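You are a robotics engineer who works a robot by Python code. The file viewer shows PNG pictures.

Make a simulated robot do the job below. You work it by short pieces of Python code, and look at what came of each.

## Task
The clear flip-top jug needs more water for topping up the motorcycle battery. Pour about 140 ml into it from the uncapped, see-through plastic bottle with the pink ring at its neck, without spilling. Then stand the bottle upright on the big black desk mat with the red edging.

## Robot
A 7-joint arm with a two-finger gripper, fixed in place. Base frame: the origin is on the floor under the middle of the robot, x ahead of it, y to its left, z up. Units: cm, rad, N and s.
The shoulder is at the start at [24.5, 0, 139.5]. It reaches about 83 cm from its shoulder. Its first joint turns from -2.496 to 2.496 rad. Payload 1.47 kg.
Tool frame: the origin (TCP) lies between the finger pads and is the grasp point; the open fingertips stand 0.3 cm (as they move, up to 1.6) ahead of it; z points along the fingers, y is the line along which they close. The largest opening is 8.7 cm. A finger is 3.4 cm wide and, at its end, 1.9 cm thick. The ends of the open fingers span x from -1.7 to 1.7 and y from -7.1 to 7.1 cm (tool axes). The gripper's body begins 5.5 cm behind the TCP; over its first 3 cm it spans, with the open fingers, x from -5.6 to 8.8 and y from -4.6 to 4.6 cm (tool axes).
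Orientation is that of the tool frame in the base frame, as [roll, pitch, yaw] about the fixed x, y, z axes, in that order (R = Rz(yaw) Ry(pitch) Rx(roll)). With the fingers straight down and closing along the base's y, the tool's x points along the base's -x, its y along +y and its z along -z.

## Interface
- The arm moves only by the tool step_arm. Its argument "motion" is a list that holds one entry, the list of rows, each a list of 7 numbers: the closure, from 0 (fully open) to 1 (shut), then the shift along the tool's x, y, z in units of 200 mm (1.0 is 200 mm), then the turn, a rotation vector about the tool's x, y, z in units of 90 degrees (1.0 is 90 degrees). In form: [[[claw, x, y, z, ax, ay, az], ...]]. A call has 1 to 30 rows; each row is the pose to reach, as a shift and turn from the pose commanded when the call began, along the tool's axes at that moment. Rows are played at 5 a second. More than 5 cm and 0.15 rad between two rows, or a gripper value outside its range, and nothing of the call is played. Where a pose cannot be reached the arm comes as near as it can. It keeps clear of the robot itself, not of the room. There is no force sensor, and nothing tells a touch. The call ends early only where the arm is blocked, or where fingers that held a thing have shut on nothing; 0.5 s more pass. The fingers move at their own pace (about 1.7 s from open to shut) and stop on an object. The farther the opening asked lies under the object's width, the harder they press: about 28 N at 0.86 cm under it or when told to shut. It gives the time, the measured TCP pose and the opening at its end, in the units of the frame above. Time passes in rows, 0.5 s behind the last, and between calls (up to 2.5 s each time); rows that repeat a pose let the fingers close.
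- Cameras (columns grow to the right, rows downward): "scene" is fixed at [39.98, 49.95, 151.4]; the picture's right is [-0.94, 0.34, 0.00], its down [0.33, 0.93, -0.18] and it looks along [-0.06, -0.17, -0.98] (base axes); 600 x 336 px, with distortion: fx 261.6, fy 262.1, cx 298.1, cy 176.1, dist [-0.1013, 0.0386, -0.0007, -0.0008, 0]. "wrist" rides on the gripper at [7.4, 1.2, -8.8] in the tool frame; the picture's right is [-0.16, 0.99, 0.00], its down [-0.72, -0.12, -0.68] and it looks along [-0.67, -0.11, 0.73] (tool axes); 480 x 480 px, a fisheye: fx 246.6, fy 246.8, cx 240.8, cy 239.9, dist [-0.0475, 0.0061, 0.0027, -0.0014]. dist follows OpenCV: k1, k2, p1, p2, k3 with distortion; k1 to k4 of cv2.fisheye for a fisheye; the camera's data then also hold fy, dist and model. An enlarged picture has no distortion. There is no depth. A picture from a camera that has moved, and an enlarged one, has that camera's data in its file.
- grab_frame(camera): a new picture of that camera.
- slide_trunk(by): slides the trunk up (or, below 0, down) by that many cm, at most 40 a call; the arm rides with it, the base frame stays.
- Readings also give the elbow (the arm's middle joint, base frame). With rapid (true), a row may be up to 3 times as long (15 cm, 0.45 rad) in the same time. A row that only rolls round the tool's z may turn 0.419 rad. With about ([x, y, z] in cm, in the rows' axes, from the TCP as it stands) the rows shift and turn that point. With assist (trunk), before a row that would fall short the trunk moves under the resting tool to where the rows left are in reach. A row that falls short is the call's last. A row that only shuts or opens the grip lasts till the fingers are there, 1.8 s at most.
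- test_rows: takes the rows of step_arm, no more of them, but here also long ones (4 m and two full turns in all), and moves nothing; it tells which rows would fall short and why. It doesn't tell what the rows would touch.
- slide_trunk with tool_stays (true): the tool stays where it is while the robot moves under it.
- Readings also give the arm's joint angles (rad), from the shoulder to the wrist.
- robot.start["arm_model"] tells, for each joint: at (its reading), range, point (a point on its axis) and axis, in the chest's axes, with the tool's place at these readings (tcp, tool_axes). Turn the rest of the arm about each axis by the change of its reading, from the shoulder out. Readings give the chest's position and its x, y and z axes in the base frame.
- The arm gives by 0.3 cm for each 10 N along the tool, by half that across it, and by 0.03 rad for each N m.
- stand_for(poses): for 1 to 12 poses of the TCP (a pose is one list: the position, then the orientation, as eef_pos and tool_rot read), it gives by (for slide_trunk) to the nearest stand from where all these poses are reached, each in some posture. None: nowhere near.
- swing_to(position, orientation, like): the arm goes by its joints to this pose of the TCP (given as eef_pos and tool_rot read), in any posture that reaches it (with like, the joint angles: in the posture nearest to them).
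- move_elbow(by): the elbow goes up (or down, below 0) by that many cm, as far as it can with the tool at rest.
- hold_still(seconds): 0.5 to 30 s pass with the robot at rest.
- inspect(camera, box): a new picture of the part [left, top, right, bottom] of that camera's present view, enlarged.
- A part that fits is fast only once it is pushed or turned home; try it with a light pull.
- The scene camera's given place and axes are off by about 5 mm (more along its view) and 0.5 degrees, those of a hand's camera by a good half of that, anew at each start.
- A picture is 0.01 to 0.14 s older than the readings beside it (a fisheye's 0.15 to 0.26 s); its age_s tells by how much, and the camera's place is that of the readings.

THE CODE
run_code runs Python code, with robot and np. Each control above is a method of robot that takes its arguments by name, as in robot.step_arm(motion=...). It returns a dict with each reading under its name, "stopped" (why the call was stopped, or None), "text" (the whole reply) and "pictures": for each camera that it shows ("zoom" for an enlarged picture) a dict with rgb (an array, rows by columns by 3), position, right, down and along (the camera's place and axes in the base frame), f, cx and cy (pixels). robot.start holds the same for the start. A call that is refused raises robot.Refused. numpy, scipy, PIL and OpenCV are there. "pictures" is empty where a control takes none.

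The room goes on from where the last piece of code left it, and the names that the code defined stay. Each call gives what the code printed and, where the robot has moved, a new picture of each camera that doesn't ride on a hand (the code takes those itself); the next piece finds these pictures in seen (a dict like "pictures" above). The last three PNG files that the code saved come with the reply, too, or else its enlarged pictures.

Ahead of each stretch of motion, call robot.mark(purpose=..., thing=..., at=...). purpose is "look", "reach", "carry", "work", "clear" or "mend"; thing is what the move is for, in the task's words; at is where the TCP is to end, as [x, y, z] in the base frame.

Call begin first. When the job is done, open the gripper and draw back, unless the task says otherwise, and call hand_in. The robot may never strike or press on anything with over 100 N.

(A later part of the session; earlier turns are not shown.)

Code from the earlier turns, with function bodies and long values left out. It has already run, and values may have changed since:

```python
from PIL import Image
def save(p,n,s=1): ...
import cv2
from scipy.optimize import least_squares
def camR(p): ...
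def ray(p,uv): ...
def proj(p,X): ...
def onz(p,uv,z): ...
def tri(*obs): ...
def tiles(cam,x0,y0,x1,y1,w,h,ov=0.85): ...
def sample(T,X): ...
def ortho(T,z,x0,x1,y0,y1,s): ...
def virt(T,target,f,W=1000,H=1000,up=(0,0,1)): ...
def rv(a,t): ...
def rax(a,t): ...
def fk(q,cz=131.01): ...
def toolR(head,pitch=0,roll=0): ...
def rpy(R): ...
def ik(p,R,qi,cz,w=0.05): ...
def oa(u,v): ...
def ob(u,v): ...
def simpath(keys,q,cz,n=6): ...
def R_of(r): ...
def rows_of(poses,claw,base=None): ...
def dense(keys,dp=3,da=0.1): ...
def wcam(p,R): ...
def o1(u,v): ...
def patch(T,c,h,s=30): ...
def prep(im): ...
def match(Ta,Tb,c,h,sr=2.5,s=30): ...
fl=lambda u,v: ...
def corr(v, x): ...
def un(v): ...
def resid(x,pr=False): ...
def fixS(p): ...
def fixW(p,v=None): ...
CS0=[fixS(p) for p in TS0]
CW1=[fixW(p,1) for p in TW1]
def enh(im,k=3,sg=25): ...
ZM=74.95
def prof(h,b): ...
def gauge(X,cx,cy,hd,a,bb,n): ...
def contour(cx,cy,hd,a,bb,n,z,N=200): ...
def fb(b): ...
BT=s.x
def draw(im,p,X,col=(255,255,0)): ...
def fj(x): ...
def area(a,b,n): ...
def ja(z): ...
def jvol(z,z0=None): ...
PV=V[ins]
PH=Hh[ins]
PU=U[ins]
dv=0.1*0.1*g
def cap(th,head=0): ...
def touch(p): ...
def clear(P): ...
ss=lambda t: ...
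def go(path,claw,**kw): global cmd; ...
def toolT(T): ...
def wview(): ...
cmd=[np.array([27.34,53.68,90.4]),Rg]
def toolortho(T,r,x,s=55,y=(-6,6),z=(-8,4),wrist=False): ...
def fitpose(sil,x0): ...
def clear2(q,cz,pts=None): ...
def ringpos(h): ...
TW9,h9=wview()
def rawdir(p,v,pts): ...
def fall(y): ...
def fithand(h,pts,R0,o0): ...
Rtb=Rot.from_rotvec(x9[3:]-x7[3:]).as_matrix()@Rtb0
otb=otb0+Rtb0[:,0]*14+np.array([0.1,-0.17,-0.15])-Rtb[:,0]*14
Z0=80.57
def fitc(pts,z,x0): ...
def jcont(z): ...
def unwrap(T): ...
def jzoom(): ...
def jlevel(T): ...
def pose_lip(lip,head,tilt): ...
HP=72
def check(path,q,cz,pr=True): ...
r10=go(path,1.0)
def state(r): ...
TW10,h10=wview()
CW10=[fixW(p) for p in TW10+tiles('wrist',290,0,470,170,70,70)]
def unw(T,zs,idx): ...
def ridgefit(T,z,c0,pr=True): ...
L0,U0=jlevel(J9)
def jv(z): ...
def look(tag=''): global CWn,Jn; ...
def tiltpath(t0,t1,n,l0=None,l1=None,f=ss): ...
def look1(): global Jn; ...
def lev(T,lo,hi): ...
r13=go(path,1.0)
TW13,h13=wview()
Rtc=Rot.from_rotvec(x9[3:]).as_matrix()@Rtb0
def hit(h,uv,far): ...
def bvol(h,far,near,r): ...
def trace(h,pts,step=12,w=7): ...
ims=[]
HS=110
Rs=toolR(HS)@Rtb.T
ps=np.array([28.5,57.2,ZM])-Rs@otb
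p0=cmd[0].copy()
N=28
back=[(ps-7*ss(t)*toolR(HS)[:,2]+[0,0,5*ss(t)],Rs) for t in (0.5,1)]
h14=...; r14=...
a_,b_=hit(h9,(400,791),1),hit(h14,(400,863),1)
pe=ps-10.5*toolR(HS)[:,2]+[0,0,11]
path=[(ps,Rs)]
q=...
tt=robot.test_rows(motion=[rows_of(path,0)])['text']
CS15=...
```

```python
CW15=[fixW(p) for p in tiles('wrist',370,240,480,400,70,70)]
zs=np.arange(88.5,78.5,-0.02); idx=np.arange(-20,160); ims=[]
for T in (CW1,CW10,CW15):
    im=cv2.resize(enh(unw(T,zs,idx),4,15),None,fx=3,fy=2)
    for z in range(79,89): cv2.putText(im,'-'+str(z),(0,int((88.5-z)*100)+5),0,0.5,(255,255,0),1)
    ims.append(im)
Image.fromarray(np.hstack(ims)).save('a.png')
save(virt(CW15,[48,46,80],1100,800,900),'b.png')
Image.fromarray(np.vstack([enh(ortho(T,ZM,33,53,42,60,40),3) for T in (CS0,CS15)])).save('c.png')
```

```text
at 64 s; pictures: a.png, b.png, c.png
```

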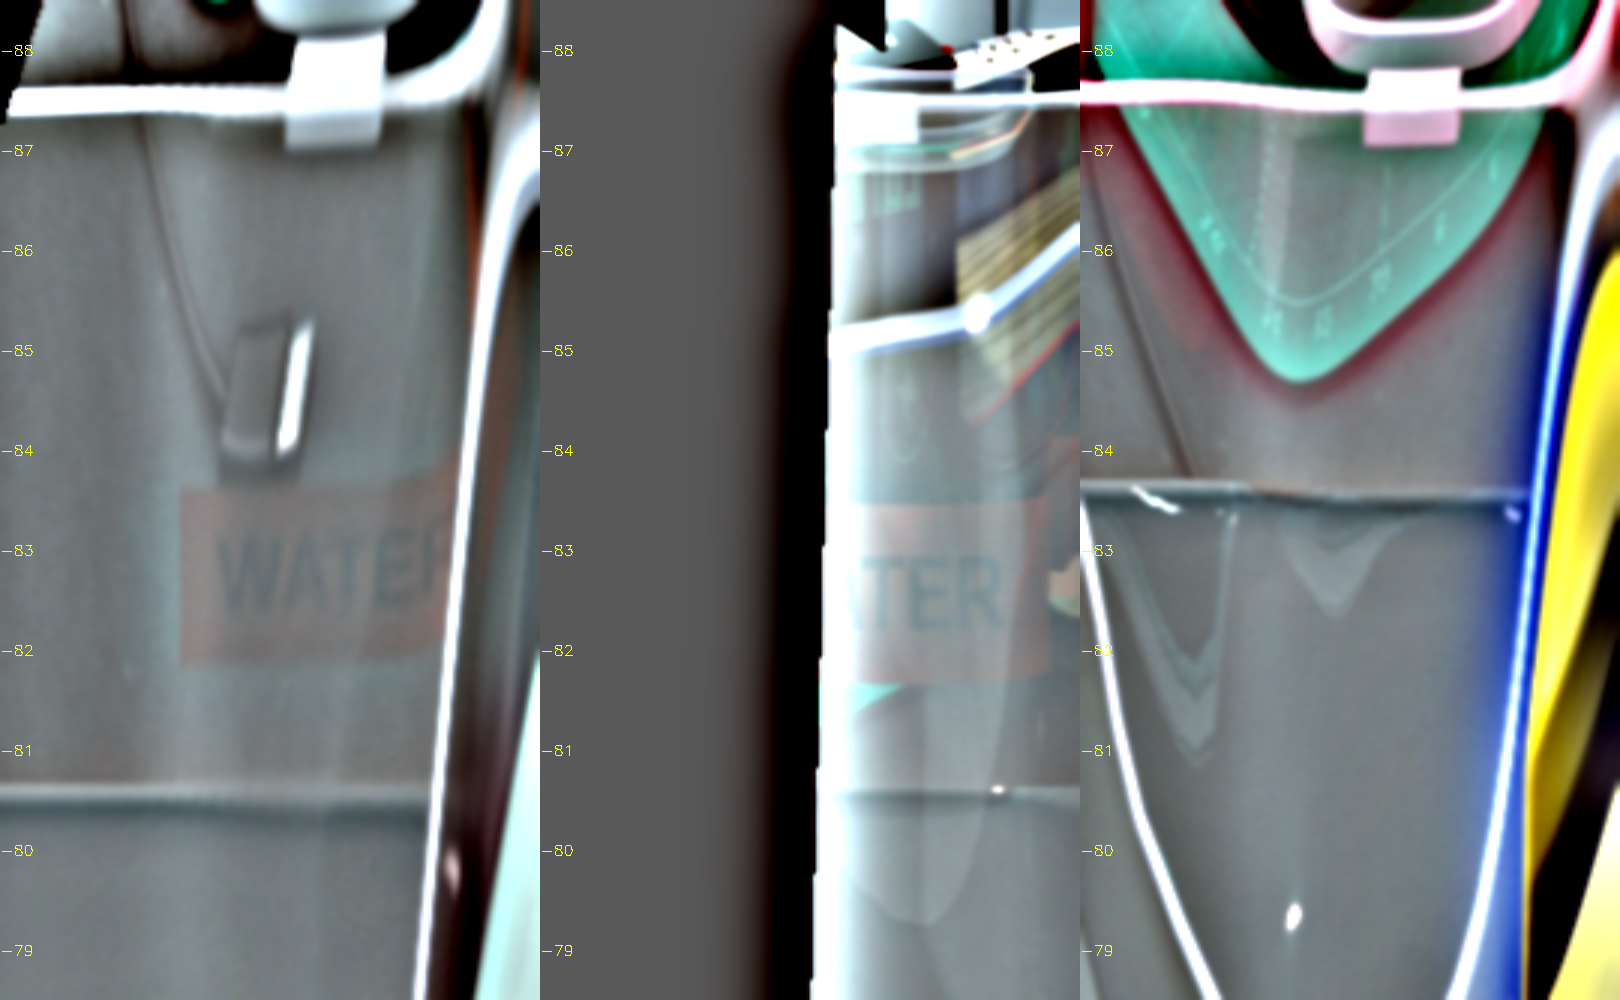

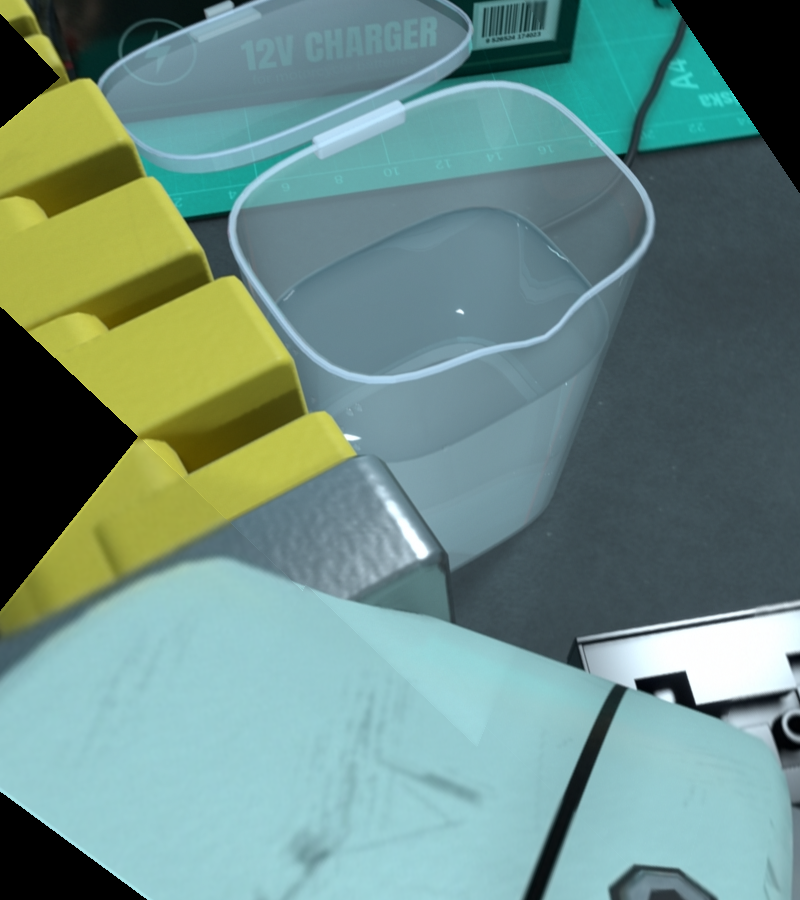

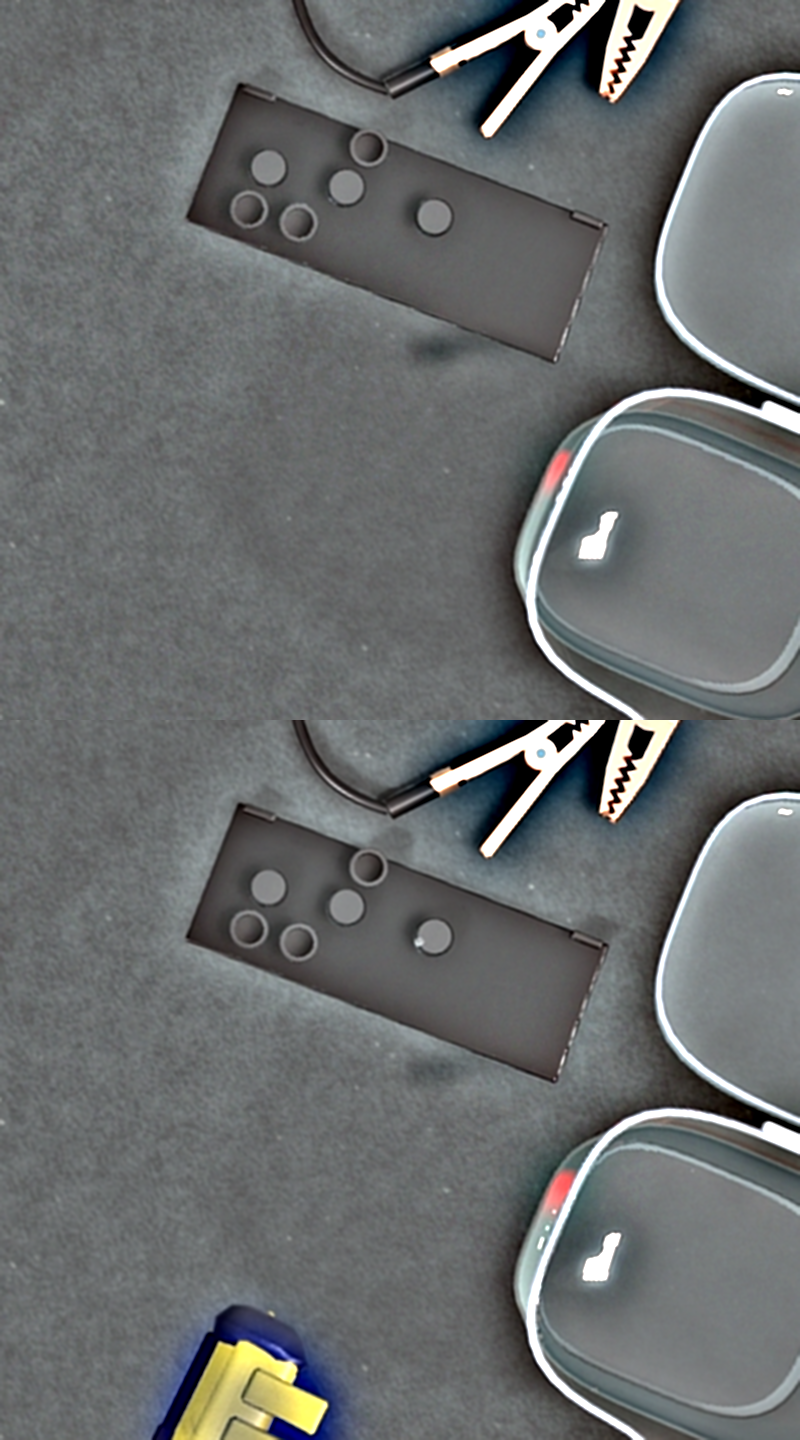

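Request:
hand_in()

```text
Handed in.
```

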